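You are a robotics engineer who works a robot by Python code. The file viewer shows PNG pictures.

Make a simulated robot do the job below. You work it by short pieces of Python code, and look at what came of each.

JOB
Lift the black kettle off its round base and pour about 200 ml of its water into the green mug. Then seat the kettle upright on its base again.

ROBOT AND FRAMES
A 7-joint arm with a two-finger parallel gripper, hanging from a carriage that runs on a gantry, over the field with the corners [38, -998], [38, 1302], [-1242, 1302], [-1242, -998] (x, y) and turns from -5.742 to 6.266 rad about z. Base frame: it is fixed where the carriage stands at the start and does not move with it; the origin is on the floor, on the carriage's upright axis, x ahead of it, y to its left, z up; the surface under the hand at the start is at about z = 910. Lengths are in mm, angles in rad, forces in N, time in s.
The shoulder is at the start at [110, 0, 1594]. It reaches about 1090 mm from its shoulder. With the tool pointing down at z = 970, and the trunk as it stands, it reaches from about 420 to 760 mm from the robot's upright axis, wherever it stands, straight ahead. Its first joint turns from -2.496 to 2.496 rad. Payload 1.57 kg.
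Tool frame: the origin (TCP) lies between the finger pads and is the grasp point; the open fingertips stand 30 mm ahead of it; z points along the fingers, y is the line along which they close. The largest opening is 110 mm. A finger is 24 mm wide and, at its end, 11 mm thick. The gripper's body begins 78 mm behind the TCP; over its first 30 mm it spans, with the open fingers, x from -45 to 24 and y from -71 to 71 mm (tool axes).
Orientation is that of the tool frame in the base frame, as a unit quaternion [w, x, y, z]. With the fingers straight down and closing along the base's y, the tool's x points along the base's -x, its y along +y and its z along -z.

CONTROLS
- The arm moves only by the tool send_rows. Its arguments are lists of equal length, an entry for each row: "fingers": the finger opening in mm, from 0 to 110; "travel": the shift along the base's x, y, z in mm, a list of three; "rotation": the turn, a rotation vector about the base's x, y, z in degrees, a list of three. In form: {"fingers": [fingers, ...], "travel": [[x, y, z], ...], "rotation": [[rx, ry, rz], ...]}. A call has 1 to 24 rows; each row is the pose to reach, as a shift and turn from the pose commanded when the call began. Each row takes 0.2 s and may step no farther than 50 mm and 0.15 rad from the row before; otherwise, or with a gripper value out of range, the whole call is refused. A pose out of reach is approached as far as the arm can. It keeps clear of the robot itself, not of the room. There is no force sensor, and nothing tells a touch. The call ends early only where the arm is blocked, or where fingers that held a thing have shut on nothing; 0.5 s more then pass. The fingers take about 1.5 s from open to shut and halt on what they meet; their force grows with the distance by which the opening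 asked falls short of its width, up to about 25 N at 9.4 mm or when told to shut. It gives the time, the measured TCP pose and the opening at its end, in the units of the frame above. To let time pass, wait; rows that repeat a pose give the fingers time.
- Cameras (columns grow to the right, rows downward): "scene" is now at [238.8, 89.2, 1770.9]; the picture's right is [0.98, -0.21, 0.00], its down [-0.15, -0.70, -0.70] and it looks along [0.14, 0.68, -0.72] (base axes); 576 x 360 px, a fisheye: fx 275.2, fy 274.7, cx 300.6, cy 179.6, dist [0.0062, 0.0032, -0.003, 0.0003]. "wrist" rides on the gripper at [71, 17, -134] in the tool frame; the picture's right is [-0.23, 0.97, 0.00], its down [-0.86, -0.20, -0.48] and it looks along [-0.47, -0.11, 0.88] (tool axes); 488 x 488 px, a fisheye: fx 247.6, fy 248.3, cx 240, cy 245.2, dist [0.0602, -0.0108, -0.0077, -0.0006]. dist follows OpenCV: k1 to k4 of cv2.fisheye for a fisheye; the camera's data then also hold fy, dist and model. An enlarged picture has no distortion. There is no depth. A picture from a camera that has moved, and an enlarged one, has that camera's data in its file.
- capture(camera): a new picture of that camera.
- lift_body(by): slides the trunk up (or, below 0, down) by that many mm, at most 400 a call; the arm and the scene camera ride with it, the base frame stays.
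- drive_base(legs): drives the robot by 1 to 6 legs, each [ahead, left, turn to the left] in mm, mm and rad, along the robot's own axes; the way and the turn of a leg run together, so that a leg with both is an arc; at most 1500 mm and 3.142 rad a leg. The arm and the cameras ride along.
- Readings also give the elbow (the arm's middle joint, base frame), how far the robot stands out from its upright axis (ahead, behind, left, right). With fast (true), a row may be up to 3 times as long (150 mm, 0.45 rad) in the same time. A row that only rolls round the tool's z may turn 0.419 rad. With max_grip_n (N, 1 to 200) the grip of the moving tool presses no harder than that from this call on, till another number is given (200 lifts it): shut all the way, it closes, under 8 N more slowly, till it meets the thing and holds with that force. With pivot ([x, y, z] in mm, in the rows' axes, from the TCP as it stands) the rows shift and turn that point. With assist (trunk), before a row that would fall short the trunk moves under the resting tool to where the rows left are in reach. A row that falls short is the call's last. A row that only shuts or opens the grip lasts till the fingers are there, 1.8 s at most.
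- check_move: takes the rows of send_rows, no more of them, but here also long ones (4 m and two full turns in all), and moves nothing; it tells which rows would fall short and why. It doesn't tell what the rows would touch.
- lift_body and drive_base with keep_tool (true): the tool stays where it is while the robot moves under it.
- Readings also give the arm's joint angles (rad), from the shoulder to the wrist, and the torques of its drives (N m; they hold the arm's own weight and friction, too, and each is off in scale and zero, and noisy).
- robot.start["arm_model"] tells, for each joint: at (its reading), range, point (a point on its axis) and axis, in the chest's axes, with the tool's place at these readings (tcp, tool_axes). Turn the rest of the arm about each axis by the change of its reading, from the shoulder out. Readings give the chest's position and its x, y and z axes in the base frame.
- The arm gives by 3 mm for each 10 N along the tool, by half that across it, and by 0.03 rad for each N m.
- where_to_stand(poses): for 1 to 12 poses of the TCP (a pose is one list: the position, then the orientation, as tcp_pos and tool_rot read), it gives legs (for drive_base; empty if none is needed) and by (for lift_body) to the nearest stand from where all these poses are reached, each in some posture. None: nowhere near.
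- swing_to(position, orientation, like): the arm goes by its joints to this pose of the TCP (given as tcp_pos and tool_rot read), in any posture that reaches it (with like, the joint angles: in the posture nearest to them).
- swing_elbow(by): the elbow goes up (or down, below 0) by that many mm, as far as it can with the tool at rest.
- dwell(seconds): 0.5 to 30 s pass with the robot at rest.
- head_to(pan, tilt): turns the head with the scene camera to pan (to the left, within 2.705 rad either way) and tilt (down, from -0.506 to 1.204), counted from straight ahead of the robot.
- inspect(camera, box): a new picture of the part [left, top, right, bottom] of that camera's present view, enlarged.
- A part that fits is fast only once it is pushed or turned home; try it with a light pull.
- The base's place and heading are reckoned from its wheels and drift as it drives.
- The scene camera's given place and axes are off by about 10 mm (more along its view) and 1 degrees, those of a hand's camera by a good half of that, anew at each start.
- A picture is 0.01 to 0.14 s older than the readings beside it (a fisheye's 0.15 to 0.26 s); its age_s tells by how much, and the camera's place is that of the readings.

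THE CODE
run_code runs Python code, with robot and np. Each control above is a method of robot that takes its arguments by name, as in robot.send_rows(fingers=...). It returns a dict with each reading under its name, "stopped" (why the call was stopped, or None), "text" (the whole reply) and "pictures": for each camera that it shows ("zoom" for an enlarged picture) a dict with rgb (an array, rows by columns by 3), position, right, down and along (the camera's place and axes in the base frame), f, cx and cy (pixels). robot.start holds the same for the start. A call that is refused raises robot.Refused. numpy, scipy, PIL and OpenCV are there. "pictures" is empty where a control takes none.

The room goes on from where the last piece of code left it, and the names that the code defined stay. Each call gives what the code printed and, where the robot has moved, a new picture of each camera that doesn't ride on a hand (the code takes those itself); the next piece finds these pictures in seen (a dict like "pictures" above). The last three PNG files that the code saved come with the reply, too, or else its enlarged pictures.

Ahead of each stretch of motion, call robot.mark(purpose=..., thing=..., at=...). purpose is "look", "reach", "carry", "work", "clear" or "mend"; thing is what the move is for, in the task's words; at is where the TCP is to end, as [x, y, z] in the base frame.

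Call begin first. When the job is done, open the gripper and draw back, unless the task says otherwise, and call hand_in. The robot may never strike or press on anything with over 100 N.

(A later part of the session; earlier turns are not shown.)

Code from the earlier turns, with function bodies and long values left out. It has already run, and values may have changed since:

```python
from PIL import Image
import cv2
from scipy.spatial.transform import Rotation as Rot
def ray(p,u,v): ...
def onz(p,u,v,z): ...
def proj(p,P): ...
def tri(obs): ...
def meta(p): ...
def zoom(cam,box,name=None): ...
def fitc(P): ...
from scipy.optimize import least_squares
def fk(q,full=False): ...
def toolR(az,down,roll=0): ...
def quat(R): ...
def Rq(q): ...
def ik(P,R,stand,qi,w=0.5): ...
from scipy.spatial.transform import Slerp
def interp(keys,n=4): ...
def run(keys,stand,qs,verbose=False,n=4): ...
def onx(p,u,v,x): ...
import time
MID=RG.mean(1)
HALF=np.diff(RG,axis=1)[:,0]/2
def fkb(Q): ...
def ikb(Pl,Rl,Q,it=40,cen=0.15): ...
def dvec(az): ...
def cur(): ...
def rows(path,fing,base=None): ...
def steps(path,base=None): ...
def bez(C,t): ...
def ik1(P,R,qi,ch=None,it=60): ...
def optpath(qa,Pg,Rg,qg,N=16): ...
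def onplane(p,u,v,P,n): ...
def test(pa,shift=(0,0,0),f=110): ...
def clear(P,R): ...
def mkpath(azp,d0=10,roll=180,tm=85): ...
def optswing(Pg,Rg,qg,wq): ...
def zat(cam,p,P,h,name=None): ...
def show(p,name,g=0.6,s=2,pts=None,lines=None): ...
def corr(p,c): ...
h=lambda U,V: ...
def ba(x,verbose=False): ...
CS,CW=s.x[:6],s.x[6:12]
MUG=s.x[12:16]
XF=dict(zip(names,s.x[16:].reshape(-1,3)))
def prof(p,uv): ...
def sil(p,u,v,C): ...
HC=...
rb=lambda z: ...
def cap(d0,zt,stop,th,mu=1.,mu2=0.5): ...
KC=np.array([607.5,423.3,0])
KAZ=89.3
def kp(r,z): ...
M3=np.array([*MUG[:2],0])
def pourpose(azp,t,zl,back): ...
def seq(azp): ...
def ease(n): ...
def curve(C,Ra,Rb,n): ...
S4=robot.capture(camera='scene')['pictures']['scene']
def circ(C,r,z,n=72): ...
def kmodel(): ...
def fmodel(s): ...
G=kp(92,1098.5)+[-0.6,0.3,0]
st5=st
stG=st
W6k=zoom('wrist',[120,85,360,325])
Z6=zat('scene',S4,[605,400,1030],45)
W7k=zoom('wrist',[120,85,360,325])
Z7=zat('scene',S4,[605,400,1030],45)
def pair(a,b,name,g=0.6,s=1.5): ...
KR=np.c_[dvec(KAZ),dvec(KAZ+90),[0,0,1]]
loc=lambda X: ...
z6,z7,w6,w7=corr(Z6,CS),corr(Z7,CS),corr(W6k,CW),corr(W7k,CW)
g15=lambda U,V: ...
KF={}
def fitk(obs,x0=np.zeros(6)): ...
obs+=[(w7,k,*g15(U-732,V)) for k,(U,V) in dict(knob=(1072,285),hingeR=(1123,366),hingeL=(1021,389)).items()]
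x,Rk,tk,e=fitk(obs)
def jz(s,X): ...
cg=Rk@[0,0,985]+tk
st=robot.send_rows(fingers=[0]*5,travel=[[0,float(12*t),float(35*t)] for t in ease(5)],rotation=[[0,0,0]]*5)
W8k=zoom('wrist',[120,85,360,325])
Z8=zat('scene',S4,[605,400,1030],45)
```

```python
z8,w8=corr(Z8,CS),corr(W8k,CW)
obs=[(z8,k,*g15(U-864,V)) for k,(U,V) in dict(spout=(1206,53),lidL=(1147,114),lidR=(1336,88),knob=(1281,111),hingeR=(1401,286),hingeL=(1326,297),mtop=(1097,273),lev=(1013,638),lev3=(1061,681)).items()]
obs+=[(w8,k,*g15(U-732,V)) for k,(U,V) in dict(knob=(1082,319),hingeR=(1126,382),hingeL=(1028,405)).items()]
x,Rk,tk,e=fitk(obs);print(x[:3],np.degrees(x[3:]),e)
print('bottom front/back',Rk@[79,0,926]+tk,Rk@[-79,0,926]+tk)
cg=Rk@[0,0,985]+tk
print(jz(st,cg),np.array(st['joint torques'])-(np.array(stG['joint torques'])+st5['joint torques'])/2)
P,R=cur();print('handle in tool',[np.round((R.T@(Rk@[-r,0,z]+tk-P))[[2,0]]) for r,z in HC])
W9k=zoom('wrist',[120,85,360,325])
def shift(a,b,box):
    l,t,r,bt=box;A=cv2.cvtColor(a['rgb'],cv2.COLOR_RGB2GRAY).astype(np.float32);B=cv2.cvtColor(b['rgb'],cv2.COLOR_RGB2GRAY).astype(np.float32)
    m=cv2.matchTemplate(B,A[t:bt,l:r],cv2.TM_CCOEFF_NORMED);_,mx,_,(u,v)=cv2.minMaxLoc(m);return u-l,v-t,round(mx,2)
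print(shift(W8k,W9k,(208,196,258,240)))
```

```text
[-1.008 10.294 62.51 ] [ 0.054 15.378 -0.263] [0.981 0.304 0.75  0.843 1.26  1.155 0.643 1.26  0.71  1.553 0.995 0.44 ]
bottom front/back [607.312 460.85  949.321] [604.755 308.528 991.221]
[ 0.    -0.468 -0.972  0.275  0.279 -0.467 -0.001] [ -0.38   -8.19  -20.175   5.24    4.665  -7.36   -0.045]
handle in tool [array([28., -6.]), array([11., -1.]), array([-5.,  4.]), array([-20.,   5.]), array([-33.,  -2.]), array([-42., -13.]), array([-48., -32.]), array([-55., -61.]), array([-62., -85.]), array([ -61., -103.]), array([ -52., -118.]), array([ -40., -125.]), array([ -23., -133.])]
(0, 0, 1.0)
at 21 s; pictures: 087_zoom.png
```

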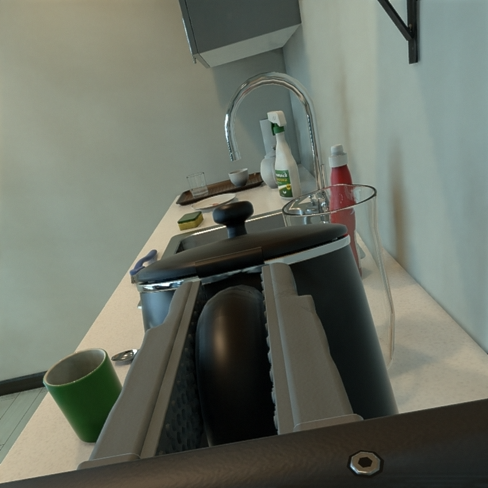

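```python
P,R=cur();RTK=R.T@Rk;tTK=R.T@(tk-P)   # kettle in tool frame
RTK0,tTK0=RTK.copy(),tTK.copy();st8=st
LIPK=np.array([79,0,1120.])
def kR(az,t): return Rot.from_euler('ZY',[az,t],degrees=True).as_matrix()
def tcp_for(Rk,pk,Pw):
    R=Rk@RTK.T;return (np.array(Pw)-R@(RTK@pk+tTK),R)
def pourpose(azp,t,zl,back,side=0): return tcp_for(kR(azp,t),LIPK,M3-dvec(azp)*back+dvec(azp+90)*side+[0,0,zl])
def kpose(P,R): return R@RTK,R@tTK+P
def vis(cam,X,Rk,tk,arm):
    ts=np.linspace(6,750,125);d=cam-X;d/=np.linalg.norm(d,axis=1,keepdims=True)
    Y=X[:,None]+ts[None,:,None]*d[:,None]
    L=(Y-tk)@Rk;r=np.linalg.norm(L[...,:2],axis=-1);zz=L[...,2]
    hit=(zz>926)&(r<np.interp(zz,[926,965,1115,1126,1133,1133.1],[80,78,60,58,20,-1]))
    hit|=(zz>1130)&(zz<1152)&(np.hypot(L[...,0]-12,L[...,1])<13)
    hit|=(zz>1085)&(zz<1120)&(L[...,0]>0)&(L[...,0]+np.abs(L[...,1])*0.9+(1120-zz)*0.5<80)
    for a,b,rr in arm:
        u=np.clip((Y-a)@(b-a)/((b-a)@(b-a)),0,1);hit|=np.linalg.norm(Y-a-u[...,None]*(b-a),axis=-1)<rr
    Z=X+d*((1005-X[:,2])/d[:,2])[:,None]
    return ~hit.any(1)&((X[:,2]>1005)|(np.linalg.norm(Z[:,:2]-MUG[:2],axis=1)<36))
def camat(bx,by,hd,cz):
    a=np.array([bx+220*np.cos(hd),by+220*np.sin(hd)]);u=MUG[:2]-a;u/=np.linalg.norm(u);return np.r_[a+95*u,cz+250]
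out=[]
stands=np.array([(x,y,hd) for x in range(-350,31,60) for y in range(-50,451,60) for hd in (0,0.6,1.2,1.8)])
SH=np.c_[stands[:,0]+110*np.cos(stands[:,2])-110,stands[:,1]+110*np.sin(stands[:,2]),np.full(len(stands),1603)]
for azp in (105,115,125):
    ks=[pourpose(azp,*a) for a in [(40,1085,35),(55,1045,20),(68,1030,15),(78,1025,15),(92,1025,15)]]
    Q=np.tile([0.3,0.35,-0.35,0,0.9,-0.45,1.2],(len(SH),1));worst=np.zeros(len(SH));um=worst.copy();Qs=[]
    for i,(P,R) in enumerate(ks):
        Q,e=ikb(P-SH,R[None],Q,it=60 if i==0 else 25);worst=np.maximum(worst,e);um=np.maximum(um,np.abs((Q-MID)/HALF).max(1));Qs.append(Q)
    pts=fkb(Qs[2])[3]+SH[:,None];Rk2,tk2=kpose(*ks[2])
    for j in np.where((worst<1)&(um<0.97))[0]:
        cam=camat(*stands[j],1603);P,R=ks[2]
        arm=[(pts[j,2],pts[j,3],70),(pts[j,3],pts[j,5],65),(pts[j,5],P-R[:,2]*110,50),(P+R@[-10,-50,-105],P+R@[-10,50,-105],38),(P+R@[20,17,-140],P+R@[75,17,-140],20)]
        v=vis(cam,np.vstack([circ(MUG,35,970,37)[:-1],Rk2@[82,0,1123]+tk2]),Rk2,tk2,arm)
        out.append((azp,*stands[j],um[j],v[:-1].sum(),v[-1],np.hypot(stands[j,0]-25,stands[j,1]+44)+150*stands[j,2],np.degrees(np.arctan2(*(MUG[:2]-cam[:2])[::-1])),Qs[0][j,0]+stands[j,2]))
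out=np.array(out)
np.set_printoptions(linewidth=150)
for need in (3,6,9):
    o=out[(out[:,5]>=need)];print(need);print(o[np.argsort(o[:,7])][:8])
o=out[(out[:,6]>0)];print('lip');print(o[np.argsort(o[:,7])][:8])
```

```text
3
[[ 125.      10.     -50.       0.       0.801    6.       0.      16.155   79.005    0.179]
 [ 115.     -50.     -50.       0.       0.82     3.       0.      75.24    74.258    0.294]
 [ 115.     -50.      10.       0.       0.963    6.       0.      92.418   72.832    0.439]
 [ 125.     -50.      10.       0.       0.835    8.       0.      92.418   72.832    0.239]
 [ 125.      10.     -50.       0.6      0.95     9.       0.     106.155   72.993    0.932]
 [ 125.    -110.      10.       0.       0.823    8.       0.     145.399   67.954   -0.297]
 [ 115.    -110.      10.       0.       0.806    7.       0.     145.399   67.954    0.364]
 [ 115.     -50.     -50.       0.6      0.929    8.       0.     165.24    67.566    1.032]]
6
[[ 125.      10.     -50.       0.       0.801    6.       0.      16.155   79.005    0.179]
 [ 115.     -50.      10.       0.       0.963    6.       0.      92.418   72.832    0.439]
 [ 125.     -50.      10.       0.       0.835    8.       0.      92.418   72.832    0.239]
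 [ 125.      10.     -50.       0.6      0.95     9.       0.     106.155   72.993    0.932]
 [ 115.    -110.      10.       0.       0.806    7.       0.     145.399   67.954    0.364]
 [ 125.    -110.      10.       0.       0.823    8.       0.     145.399   67.954   -0.297]
 [ 115.     -50.     -50.       0.6      0.929    8.       0.     165.24    67.566    1.032]
 [ 125.     -50.     -50.       0.6      0.789    9.       0.     165.24    67.566    0.766]]
9
[[ 125.      10.     -50.       0.6      0.95     9.       0.     106.155   72.993    0.932]
 [ 125.     -50.     -50.       0.6      0.789    9.       0.     165.24    67.566    0.766]
 [ 125.    -110.      70.       0.       0.842    9.       0.     176.695   65.869    0.184]
 [ 125.     -50.      10.       0.6      0.962   10.       0.     182.418   65.187    0.981]
 [ 125.      10.     -50.       1.2      0.938   11.       1.     196.155   60.334    1.549]
 [ 115.    -110.     -50.       0.6      0.773    9.       0.     225.133   62.532    0.911]
 [ 125.    -110.      10.       0.6      0.808   11.       1.     235.399   59.794    0.624]
 [ 115.    -110.      10.       0.6      0.919   10.       0.     235.399   59.794    1.089]]
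lip
[[ 125.      10.     -50.       1.2      0.938   11.       1.     196.155   60.334    1.549]
 [ 125.    -110.      10.       0.6      0.808   11.       1.     235.399   59.794    0.624]
 [ 125.     -50.     -50.       1.2      0.794   10.       1.     255.24    55.215    1.203]
 [ 125.    -110.      70.       0.6      0.951   12.       1.     266.695   56.519    0.897]
 [ 125.     -50.      10.       1.2      0.92    11.       1.     272.418   51.554    1.487]
 [ 125.      10.     -50.       1.8      0.806   10.       1.     286.155   49.427    1.775]
 [ 115.      10.     -50.       1.8      0.894   10.       1.     286.155   49.427    2.26 ]
 [ 115.    -110.     -50.       1.2      0.776    9.       1.     315.133   50.66     1.387]]
at 21 s; pictures: none, as the robot has not moved
```

```python
KS=np.vstack([circ([0,0],r,z,25)[:-1] for z,r in [(926,80),(945,79.5),(965,78),(990,75),(1015,72),(1040,68),(1065,64.5),(1090,61.5),(1120,59.5)]]+[np.array([[80,0,1120],[77,10,1120],[77,-10,1120],[74,0,1105],[68,0,1090],[12,0,1152],[24,0,1148],[-50,114,940],[-70,101,940]])])
def kclear(P,R):
    Rk,tk=kpose(P,R);X=KS@Rk.T+tk
    dm=np.hypot(np.maximum(np.linalg.norm(X[:,:2]-MUG[:2],axis=1)-40,0),np.maximum(X[:,2]-1006,0)).min()
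    db=np.hypot(np.maximum(np.linalg.norm(X[:,:2]-KC[:2],axis=1)-91,0),np.maximum(X[:,2]-934,0)).min()
    w=P-233*R[:,2]
    return [round(float(a)) for a in (dm,db,X[:,2].min()-910,np.linalg.norm([max(612-w[0],0),max(235-w[1],0),max(1392-w[2],0)]))]
AZP=125
P0,Ra=cur();P1,R1=pourpose(AZP,40,1085,20)
pa=curve([P0,(P0+P1)/2+[-15,-10,25],P1],Ra,R1,16)
print(P1,steps(pa),np.min([kclear(*a) for a in pa],0))
c=test(pa+[pourpose(AZP,*a) for a in [(50,1055,18),(58,1033,16),(66,1025,15),(74,1025,15),(82,1025,15),(90,1025,15)]],f=0);print(c)
if c.startswith('every') and np.min([kclear(*a) for a in pa])>12:
    robot.mark(purpose='carry',thing='black kettle',at=[float(a) for a in P1])
    st=robot.send_rows(**rows(pa,0));print(st['text'])
    W10k=zoom('wrist',[120,85,360,325]);pair(W8k,W10k,'a.png')
    Z10=zat('scene',S4,[425,550,1050],45);Rk,tk=kpose(*cur())
    show(corr(Z10,CS),'b.png',pts=np.array([Rk@v+tk for v in KF.values()]),lines=[circ(MUG,38.2,1005.2)])
```

```text
[ 453.901  503.959 1180.044] (np.float64(20.508604714599205), 0.07057673851091108) [ 47  15  26 118]
every row is in reach
time_s: 24.3
tcp_pos: [454.1, 503.7, 1178.1]
tool_rot: [-0.483, 0.389, 0.744, 0.25]
gripper_width: 23.8
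joint angles: [0.215, 0.372, -0.483, -0.017, 0.827, -0.417, 1.361]
joint torques: [0.06, 17.55, -17.81, 18.76, 6.99, -2.41, 0.04]
elbow: [486.8, 129.2, 1370.8]
joints allow a turn about the tool's z of: [2.269, -4.712]
trunk travel left (down, up): [-542.0, 53.0]
robot x, y, heading: [25.1, -41.2, 0.004]
stands out: [614.0, 140.0, 587.0, 100.0]
chest position: [24.6, -44.5, 1602.8]
chest axes: [[1.0, 0.0, -0.0007], [0.0, 1.0, -0.0009], [0.0007, 0.0009, 1.0]]
head pan, tilt: [1.363, 0.801]
at 24 s; pictures: scene, a.png, b.png
```

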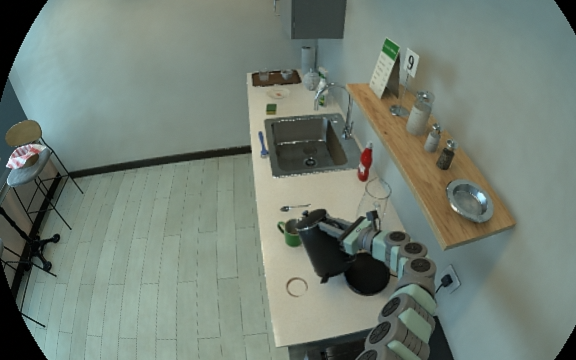

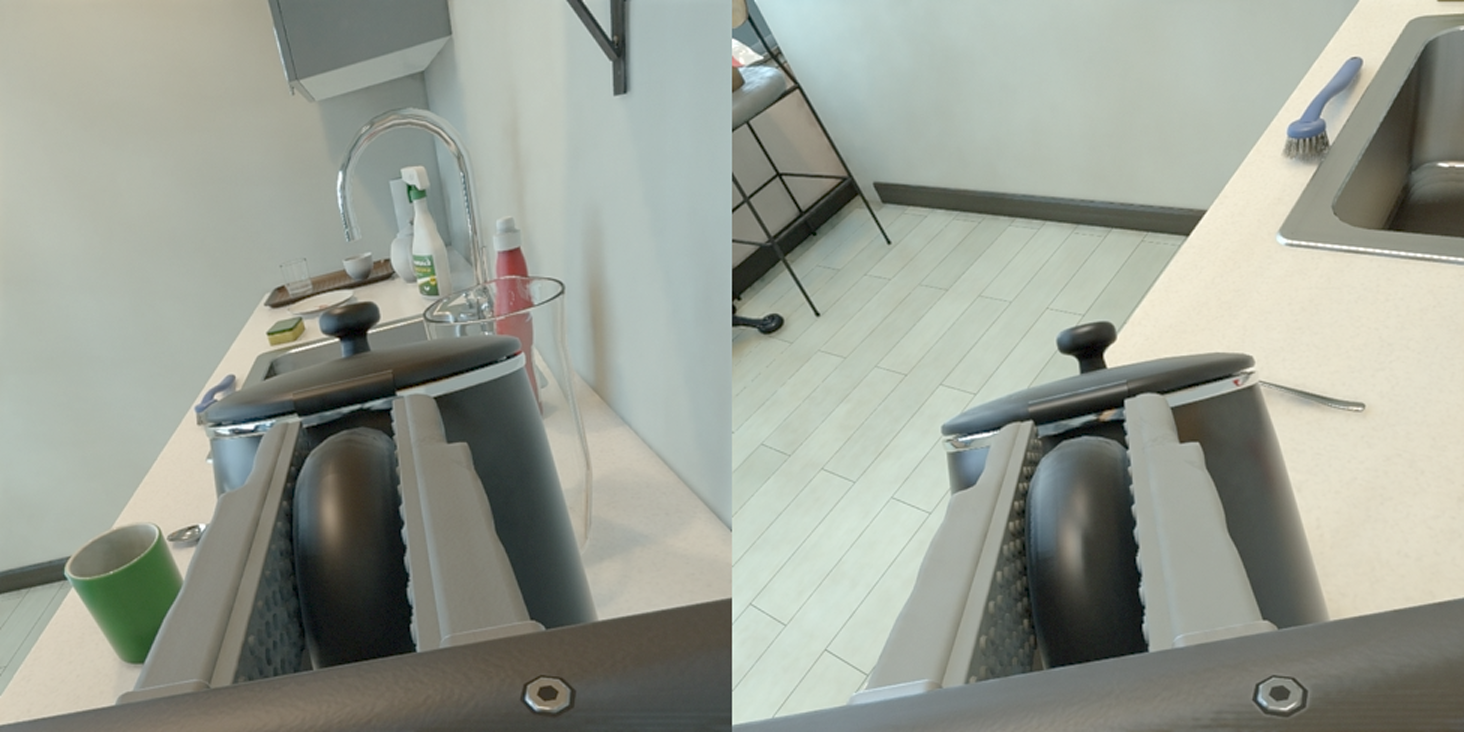

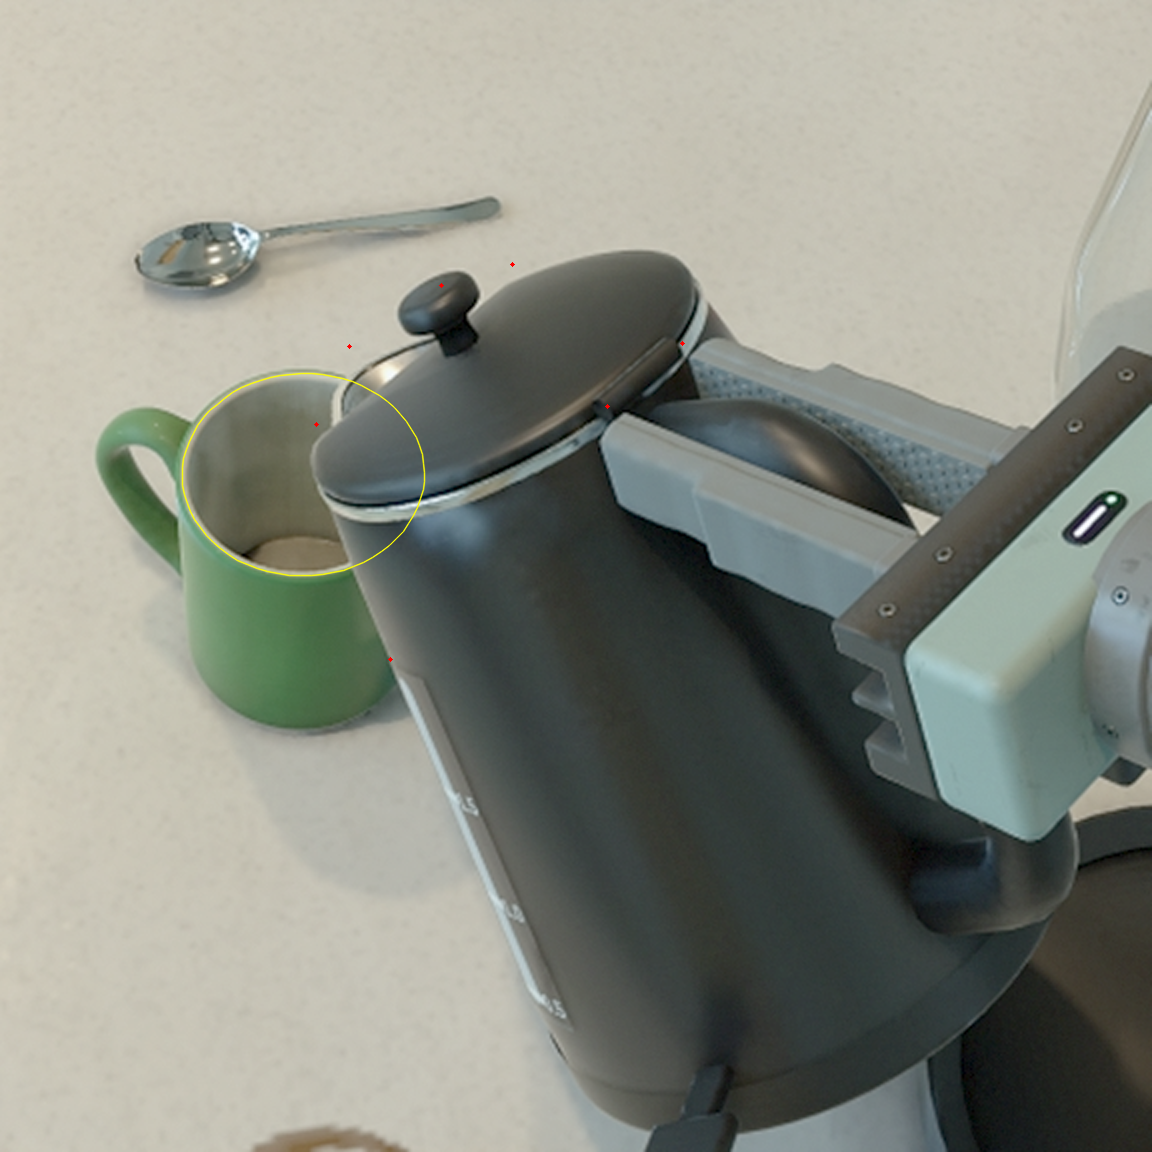

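```python
st10=st
for k in ('m05','m10','m15'): KF[k]=loc(XF[k])
Z10b=zat('scene',S4,[530,440,950],52);show(corr(Z10b,CS),'b.png',g=0.5,lines=[circ(KC,90.3,910)])
z10,w10=corr(Z10,CS),corr(W10k,CW)
obs=[(z10,k,*h(U,V)) for k,(U,V) in dict(knob=(439,303),hingeR=(676,346),hingeL=(602,410),mtop=(402,682),m15=(452,797),m10=(496,902),m05=(537,997)).items()]
obs+=[(w10,k,*g15(U-732,V)) for k,(U,V) in dict(knob=(1087,338),hingeR=(1128,390),hingeL=(1031,414)).items()]
x,Rk,tk,e=fitk(obs,np.r_[-150,170,80,Rot.from_matrix(KR.T@kR(125,44)).as_rotvec()]);print(Rot.from_matrix(Rk).as_euler('ZYX',degrees=True),e,'lip',Rk@LIPK+tk)
P,R=cur();print('handle in tool',[np.round((R.T@(Rk@[-r,0,z]+tk-P))[[2,0]]) for r,z in HC])
show(corr(Z10,CS),'a.png',pts=np.array([Rk@v+tk for v in KF.values()]),lines=[circ(MUG,38.2,1005.2),circ([0,0],59.4,1122)@Rk.T+tk])
```

```text
[125.345  41.353   0.611] [0.585 0.519 0.118 2.396 0.349 1.001 1.043 0.883 0.964 0.431] lip [ 374.557  616.271 1079.272]
handle in tool [array([29., -7.]), array([12., -2.]), array([-4.,  4.]), array([-18.,   6.]), array([-32.,  -1.]), array([-41., -11.]), array([-48., -30.]), array([-57., -59.]), array([-65., -83.]), array([ -65., -100.]), array([ -56., -116.]), array([ -45., -123.]), array([ -28., -132.])]
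at 24 s; pictures: b.png, a.png
```

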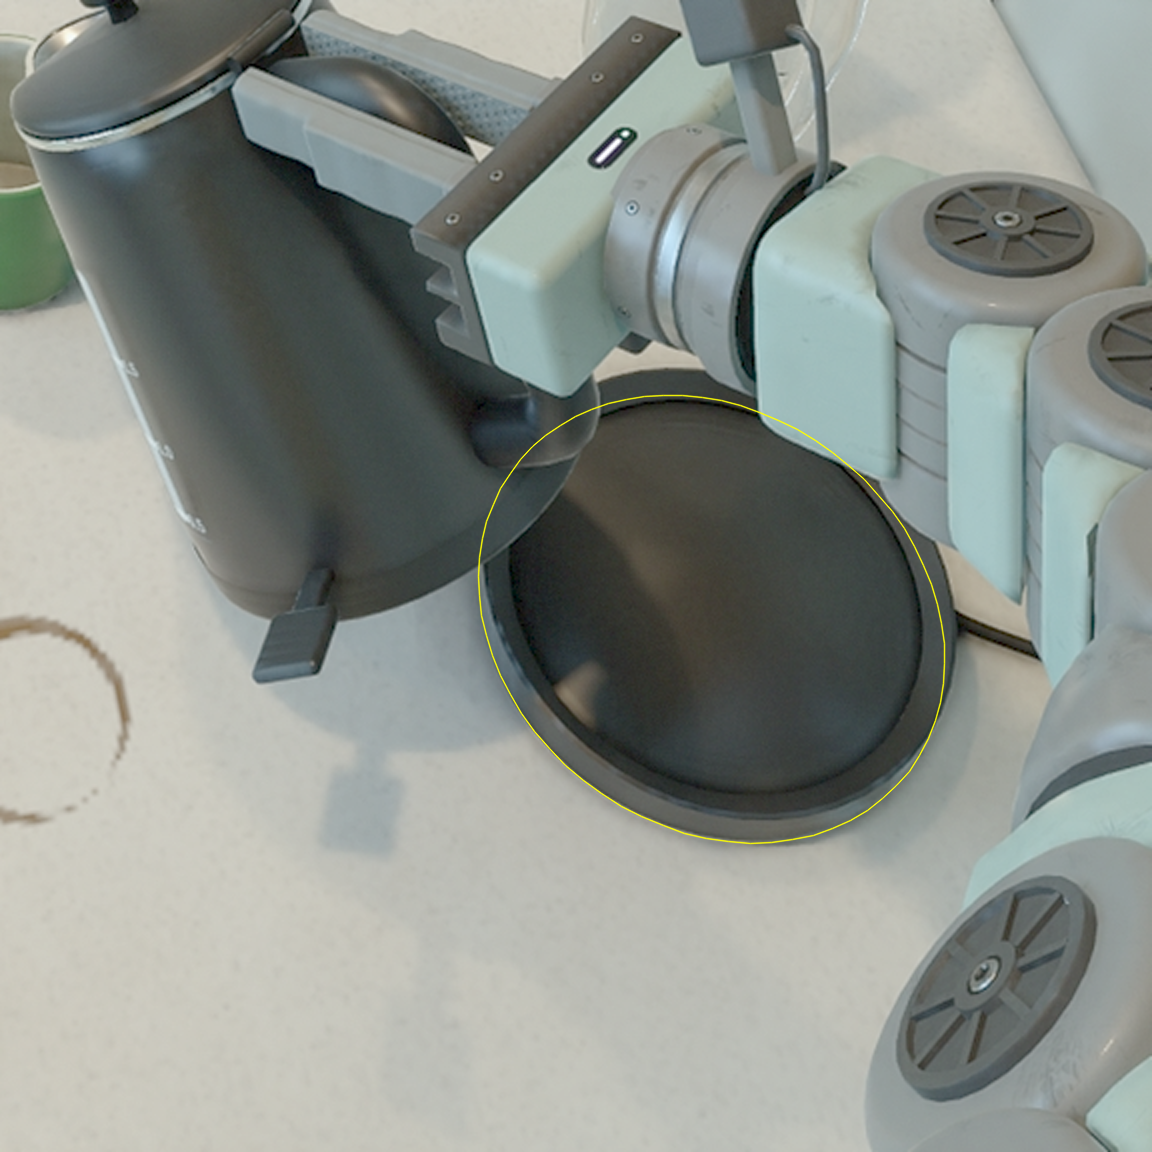

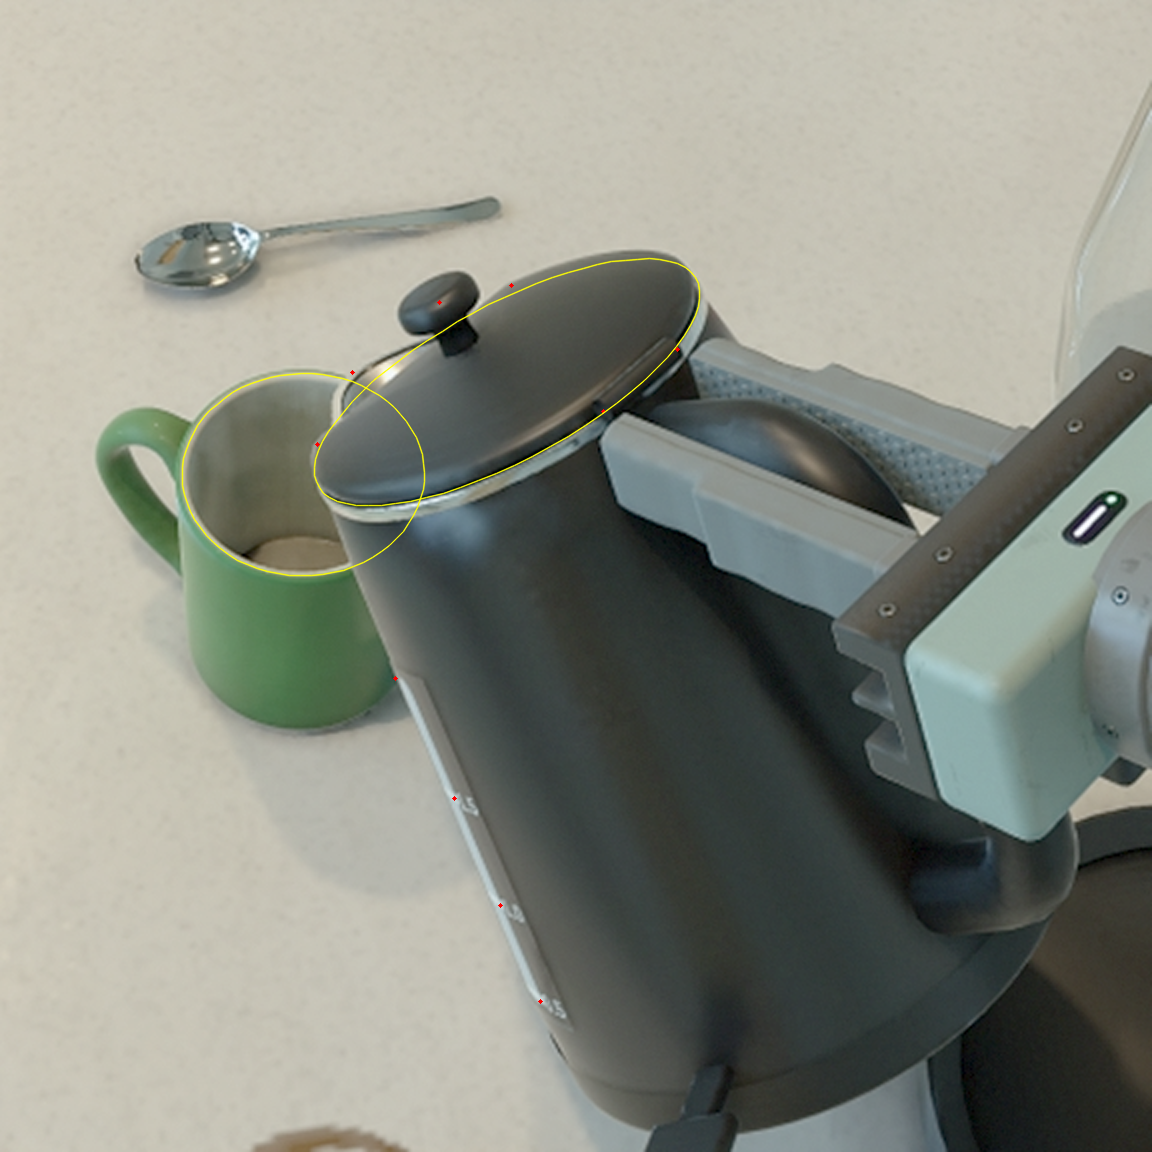

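```python
P,R=cur();RTK=R.T@Rk;tTK=R.T@(tk-P);RTK1,tTK1=RTK.copy(),tTK.copy()
PIV=np.array([2,0,-6.])
def setsag(dl):
    global RTK,tTK
    Rd=Rot.from_euler('y',-dl,degrees=True).as_matrix();RTK=Rd@RTK1;tTK=PIV+Rd@(tTK1-PIV)
P10,R10=cur()
def knobpx(dl):
    Rd=Rot.from_euler('y',-dl,degrees=True).as_matrix();return proj(w10,P10+R10@(PIV+Rd@(RTK1@KF['knob']+tTK1-PIV)))[0]
print(knobpx(0),knobpx(-2.6),g15(1087-732,338),g15(1082-732,319))
def track():
    w=zoom('wrist',[120,85,360,325]);du,dv_,m=shift(W10k,w,(212,208,262,245))
    dl=np.arange(-30,10,.1);e=[np.linalg.norm(knobpx(a)-knobpx(0)-[du,dv_]) for a in dl];a=dl[int(np.argmin(e))]
    setsag(a);Rk,tk=kpose(*cur());L=Rk@LIPK+tk
    eu=Rot.from_matrix(Rk).as_euler('ZYX',degrees=True)
    print('t',st['time_s'],'match',du,dv_,m,'dsag %.1f'%a,'tilt %.1f'%eu[1],'lip back %.1f side %.1f z %.1f'%(-(L-M3)@dvec(AZP),(L-M3)@dvec(AZP+90),L[2]),'w',st['gripper_width'],st['stopped'])
    return w,eu[1]
def zlip(t): return max(1025,930+194*np.cos(np.radians(t)))
def tilt(t0,t1,n,back=16,lin=False):
    Rk,tk=kpose(*cur());L0=Rk@LIPK+tk;pa=[]
    sl=Slerp([0,1],Rot.from_matrix([Rk,kR(AZP,t1)]))
    off=L0-(M3-dvec(AZP)*back+[0,0,zlip(t0)])
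    for s in (np.linspace(0,1,n+1)[1:] if lin else ease(n)):
        t=t0+(t1-t0)*s;pa.append(tcp_for(sl(s).as_matrix(),LIPK,M3-dvec(AZP)*back+[0,0,zlip(t)]+off*(1-s)))
    return pa
def look():
    Z=zat('scene',S4,[415,560,1050],45);Rk,tk=kpose(*cur())
    show(corr(Z,CS),'a.png',s=1.5,pts=np.array([Rk@v+tk for v in KF.values()]),lines=[circ([0,0],59.4,1122)@Rk.T+tk])
    Zm=zat('scene',S4,[365,630,985],16);show(Zm,'b.png',g=0.7,s=1.5);return Z,Zm
ME=zat('scene',S4,[365,630,985],16)
pa=tilt(41.3,53,7,18);print(steps(pa),np.min([kclear(*a) for a in pa],0))
robot.mark(purpose='work',thing='pour water from the black kettle into the green mug',at=[float(a) for a in pourpose(AZP,70,1025,16)[0]])
st=robot.send_rows(**rows(pa,0));w,th=track();Z,Zm_=look()
```

```text
[236.73  223.599] [234.479 214.765] (236.5, 225.16666666666666) (233.16666666666666, 212.5)
(np.float64(5.865557455741966), 0.043292278251512904) [ 33  38  19 106]
t 26.9 match -1 -3 0.92 dsag -0.9 tilt 52.4 lip back 16.6 side 0.4 z 1048.4 w 23.8 None
at 27 s; pictures: scene, a.png, b.png
```

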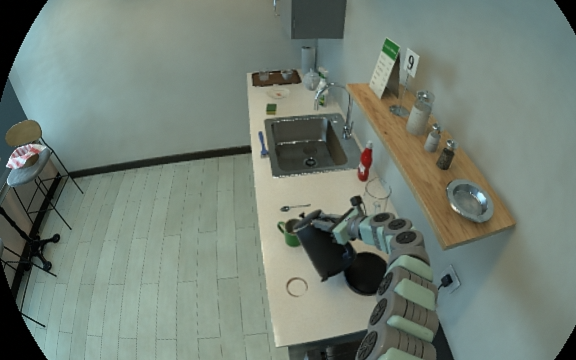

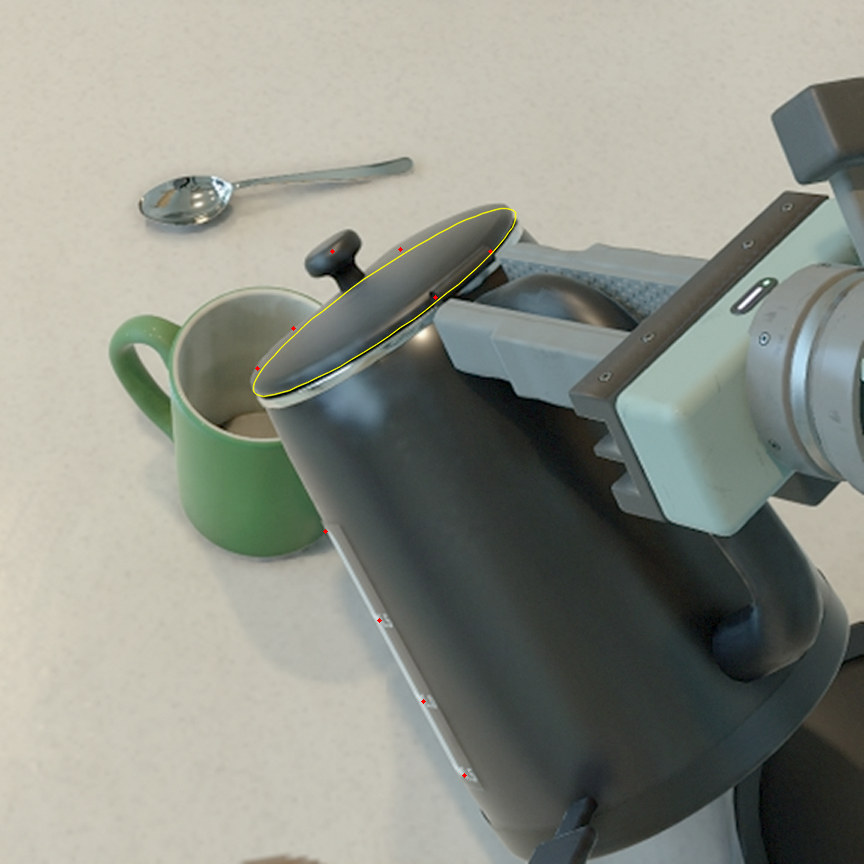

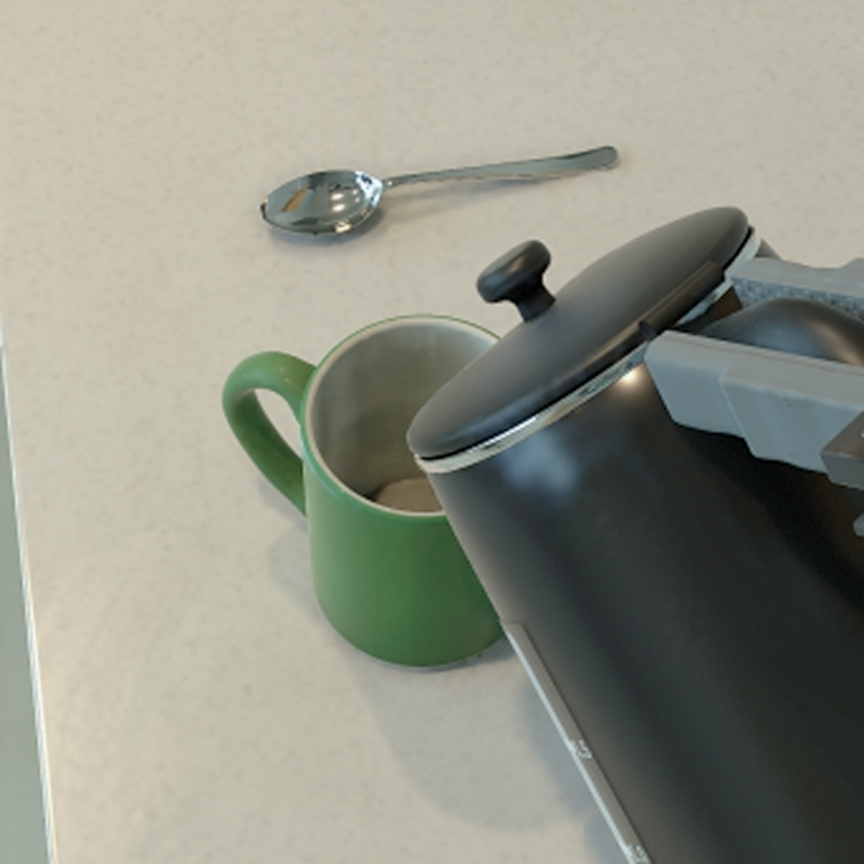

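```python
def rin(z): return np.interp(z,[917,1004],[33.8,35.8])
def vol(z): 
    zz=np.linspace(917,z,50);return float(np.trapezoid(np.pi*rin(zz)**2,zz)/1000)
def mugcrop(p,levels=(),s=5,g=0.7):
    pc=corr(p,CS);u,v=proj(pc,[*MUG[:2],1005])[0];l,t=int(u-75),int(v-75)
    im=(255*np.clip(p['rgb'][t:t+150,l:l+150]/170.,0,1)**g).astype(np.uint8);im=cv2.resize(im,None,fx=s,fy=s,interpolation=cv2.INTER_CUBIC)
    for zl in levels:
        a=np.radians(np.linspace(95,112,6));L=np.c_[MUG[0]+rin(zl)*np.cos(a),MUG[1]+rin(zl)*np.sin(a),np.full(6,zl)]
        uv=np.round((proj(pc,L)-[l,t]+.5)*s).astype(np.int32);cv2.polylines(im,[uv],False,(255,0,0),1,cv2.LINE_AA)
        cv2.putText(im,'%d'%round(vol(zl)),(int(uv[0,0])+3,int(uv[0,1])+4),0,0.4,(255,0,0))
    return im
Z,Zm2=look()
Image.fromarray(np.hstack([mugcrop(ME,s=4),mugcrop(Zm_,s=4),mugcrop(Zm2,s=4,levels=(917,931,944.5,957.7,970.7,984,1004))])).save('a.png')
import os;os.remove('b.png')
print(robot.capture(camera='scene')['text'])
```

```text
taken
at 27 s; pictures: a.png
```

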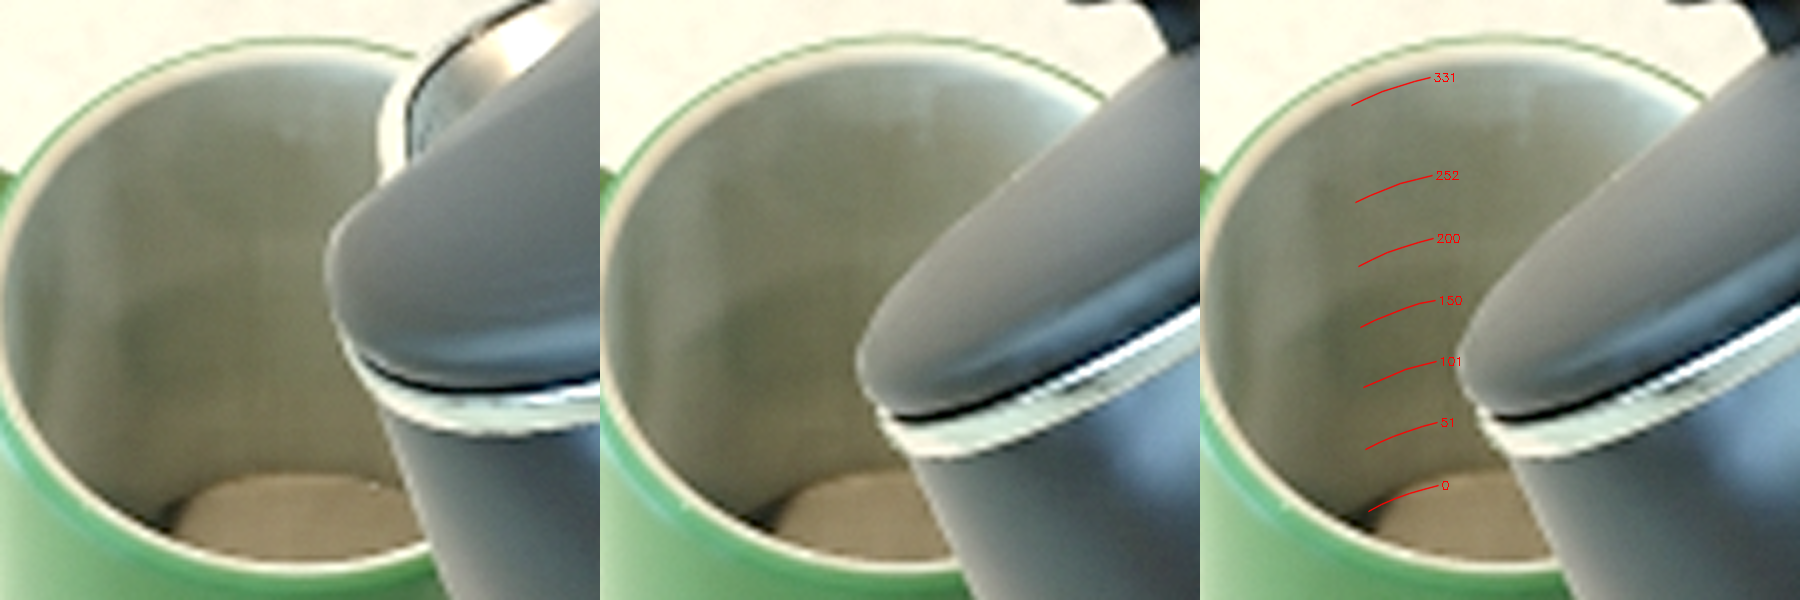

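```python
MUG[1]+=1.6;MUG[0]+=0.3;M3=np.array([*MUG[:2],0])
def patch(p):
    pc=corr(p,CS);u,v=proj(pc,[MUG[0],MUG[1],1005])[0];u,v=int(round(u)),int(round(v))
    a=p['rgb'].astype(float);ref=a[v-150:v-120,u-150:u-100].mean((0,1))
    return np.r_[a[v+53:v+62,u-22:u-2].mean((0,1))/ref,a[v+30:v+40,u-35:u-15].mean((0,1))/ref]*100
print(patch(ME),patch(Zm_),patch(Zm2));pe=patch(Zm2);hist=[]
for t1 in (56,59,62,65):
    pa=tilt(th,t1,4,16,lin=True)
    st=robot.send_rows(**rows(pa,0));w,th=track()
    Zc=zat('scene',S4,[365,630,985],16);pp=patch(Zc);print(pp,kclear(*cur()));hist.append((st['time_s'],th,Zc))
    if np.abs(pp-pe).max()>2.5 or st['stopped']: break
    pe=pp
Z,Zm3=look()
LV=(917,931,944.5,957.7,970.7,984,1004)
Image.fromarray(np.hstack([mugcrop(Zm2,s=4),mugcrop(Zc,s=4),mugcrop(Zm3,s=4,levels=LV)])).save('b.png')
```

```text
[48.602 43.149 32.933 31.794 31.269 22.688] [47.984 42.748 32.392 31.035 30.333 21.709] [48.03  42.842 32.442 30.964 30.113 21.668]
t 28.2 match -1 -6 0.85 dsag -1.7 tilt 55.2 lip back 14.7 side 0.6 z 1040.4 w 24.1 None
[48.028 42.667 32.436 30.715 29.968 21.39 ] [27, 39, 19, 104]
t 29.7 match -3 -12 0.75 dsag -3.5 tilt 57.3 lip back 11.3 side -0.2 z 1033.2 w 24.1 None
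[48.83  43.991 34.359 34.592 34.371 26.757] [20, 39, 18, 108]
at 30 s; pictures: scene, a.png, b.png
```

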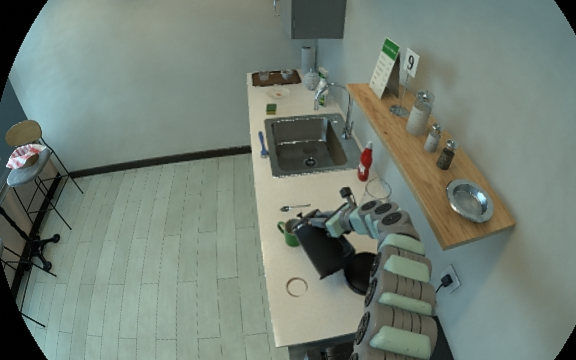

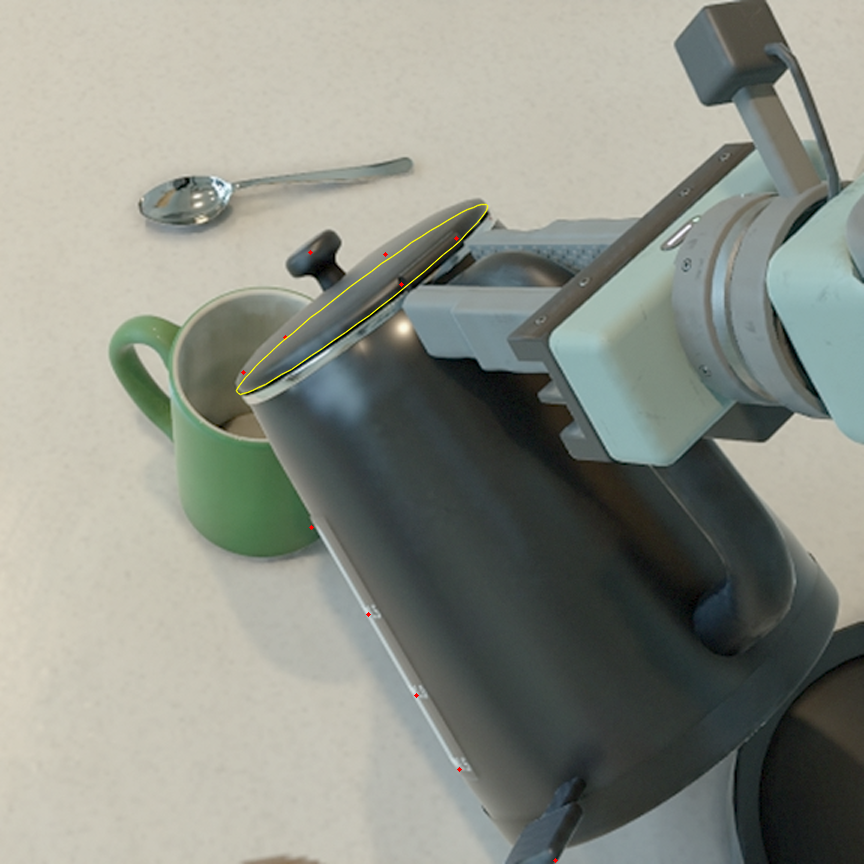

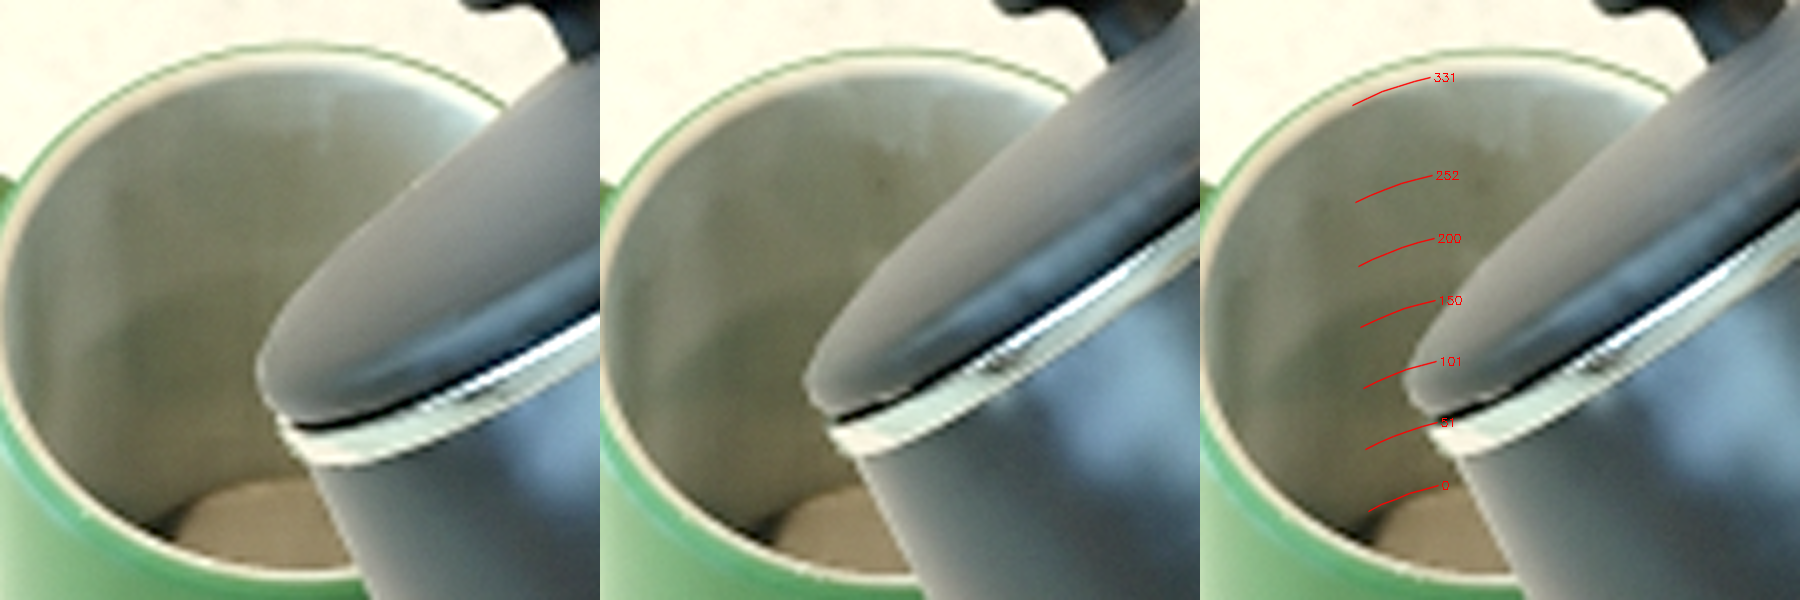

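```python
w_a=w
w,th=track()
time.sleep(1.0)
w2,th=track()
pair(W10k,w2,'a.png');print(st['text'])
print(shift(w_a,w,(209,196,259,233)),shift(w_a,w2,(209,196,259,233)))
```

```text
t 29.7 match -3 -12 0.75 dsag -3.5 tilt 57.3 lip back 11.3 side -0.2 z 1033.2 w 24.1 None
t 29.7 match -3 -12 0.75 dsag -3.5 tilt 57.3 lip back 11.3 side -0.2 z 1033.2 w 24.1 None
time_s: 29.7
tcp_pos: [430.2, 540.5, 1165.9]
tool_rot: [-0.348, 0.423, 0.816, 0.185]
gripper_width: 24.1
joint angles: [0.045, 0.497, -0.543, -0.094, 0.836, -0.319, 1.55]
joint torques: [-0.32, 21.8, -1.33, 23.17, 4.24, 0.04, -0.1]
elbow: [469.7, 201.1, 1456.6]
joints allow a turn about the tool's z of: [2.094, -4.712]
trunk travel left (down, up): [-542.0, 53.0]
robot x, y, heading: [25.1, -41.2, 0.004]
stands out: [572.0, 140.0, 622.0, 100.0]
chest position: [24.6, -44.5, 1602.8]
chest axes: [[1.0, 0.0, -0.0007], [0.0, 1.0, -0.0008], [0.0007, 0.0008, 1.0]]
head pan, tilt: [1.363, 0.801]
(0, 0, 1.0) (0, 0, 1.0)
at 30 s; pictures: a.png
```

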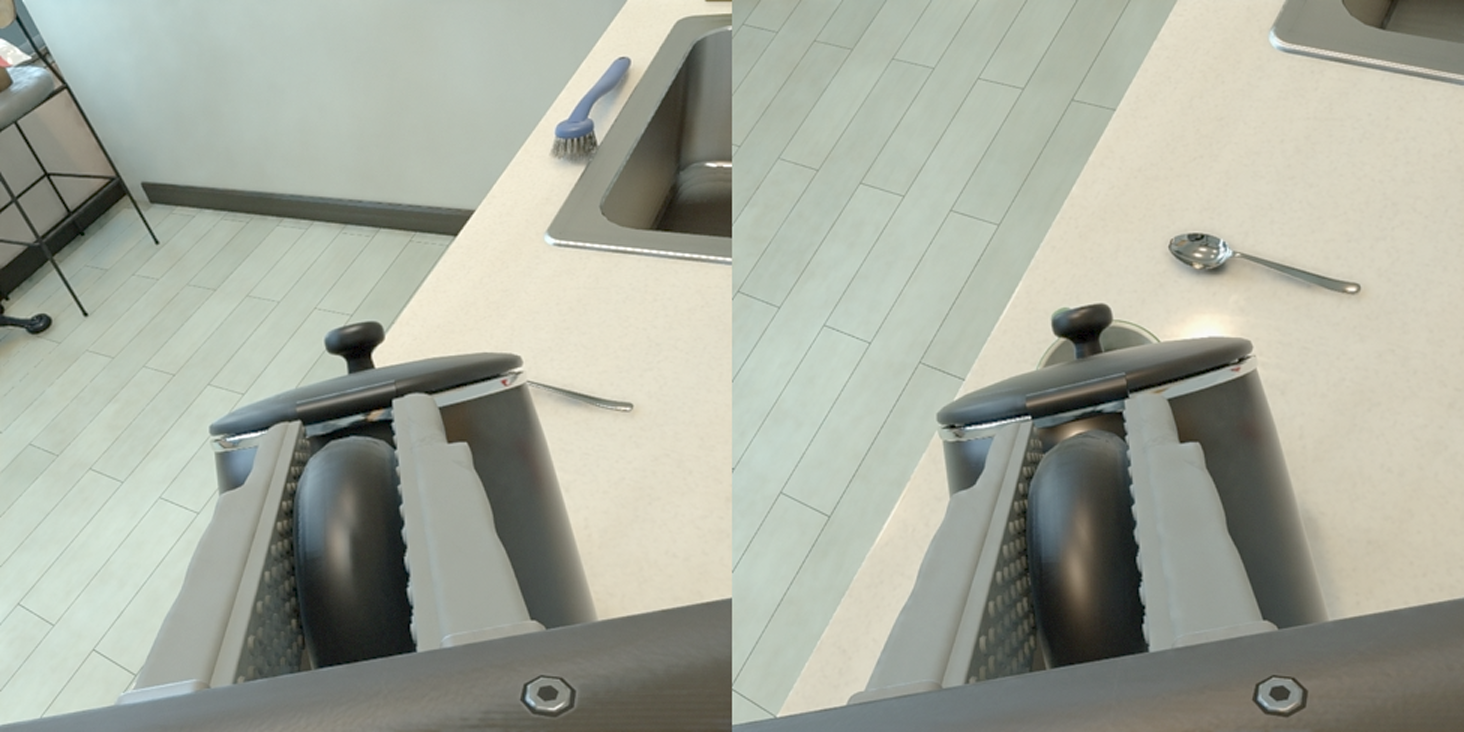

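```python
def track():
    w=zoom('wrist',[120,85,360,325])
    A=np.minimum(cv2.cvtColor(W10k['rgb'],cv2.COLOR_RGB2GRAY),70).astype(np.float32);B=np.minimum(cv2.cvtColor(w['rgb'],cv2.COLOR_RGB2GRAY),70).astype(np.float32)
    m=cv2.matchTemplate(B[110:290,180:300],A[208:242,212:262],cv2.TM_CCOEFF_NORMED);_,m,_,(u,v)=cv2.minMaxLoc(m);du,dv_=u+180-212,v+110-208
    dl=np.arange(-30,10,.1);e=[np.linalg.norm(k-KP0-[du,dv_]) for k in KPX];a=dl[int(np.argmin(e))]
    setsag(a);Rk,tk=kpose(*cur());L=Rk@LIPK+tk
    eu=Rot.from_matrix(Rk).as_euler('ZYX',degrees=True)
    print('t',st['time_s'],'match',du,dv_,round(m,2),'dsag %.1f'%a,'tilt %.1f'%eu[1],'lip back %.1f side %.1f z %.1f'%(-(L-M3)@dvec(AZP),(L-M3)@dvec(AZP+90),L[2]),'w',st['gripper_width'],st['stopped'])
    return w,eu[1]
KPX=[knobpx(a) for a in np.arange(-30,10,.1)];KP0=knobpx(0)
def step(t1,n,back):
    global st,w,th,Zprev,Zc,Z
    Zprev=Zc
    pa=tilt(th,t1,n,back,lin=True)
    st=robot.send_rows(**rows(pa,0))
    Zc=zat('scene',S4,[365,630,985],16);w,th=track();print(kclear(*cur()));hist.append((st['time_s'],th,Zc))
    Z,Z2=look()
    Image.fromarray(np.hstack([mugcrop(Zprev,s=4),mugcrop(Zc,s=4),mugcrop(Z2,s=4,levels=LV)])).save('b.png');Zc=Z2
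def zlip(t): return max(1028,932+194*np.cos(np.radians(t)))
step(62,4,21)
```

```text
t 30.9 match -5 -19 0.97 dsag -5.6 tilt 59.7 lip back 16.5 side -1.3 z 1031.8 w 24.1 None
[22, 36, 23, 106]
at 32 s; pictures: scene, a.png, b.png
```

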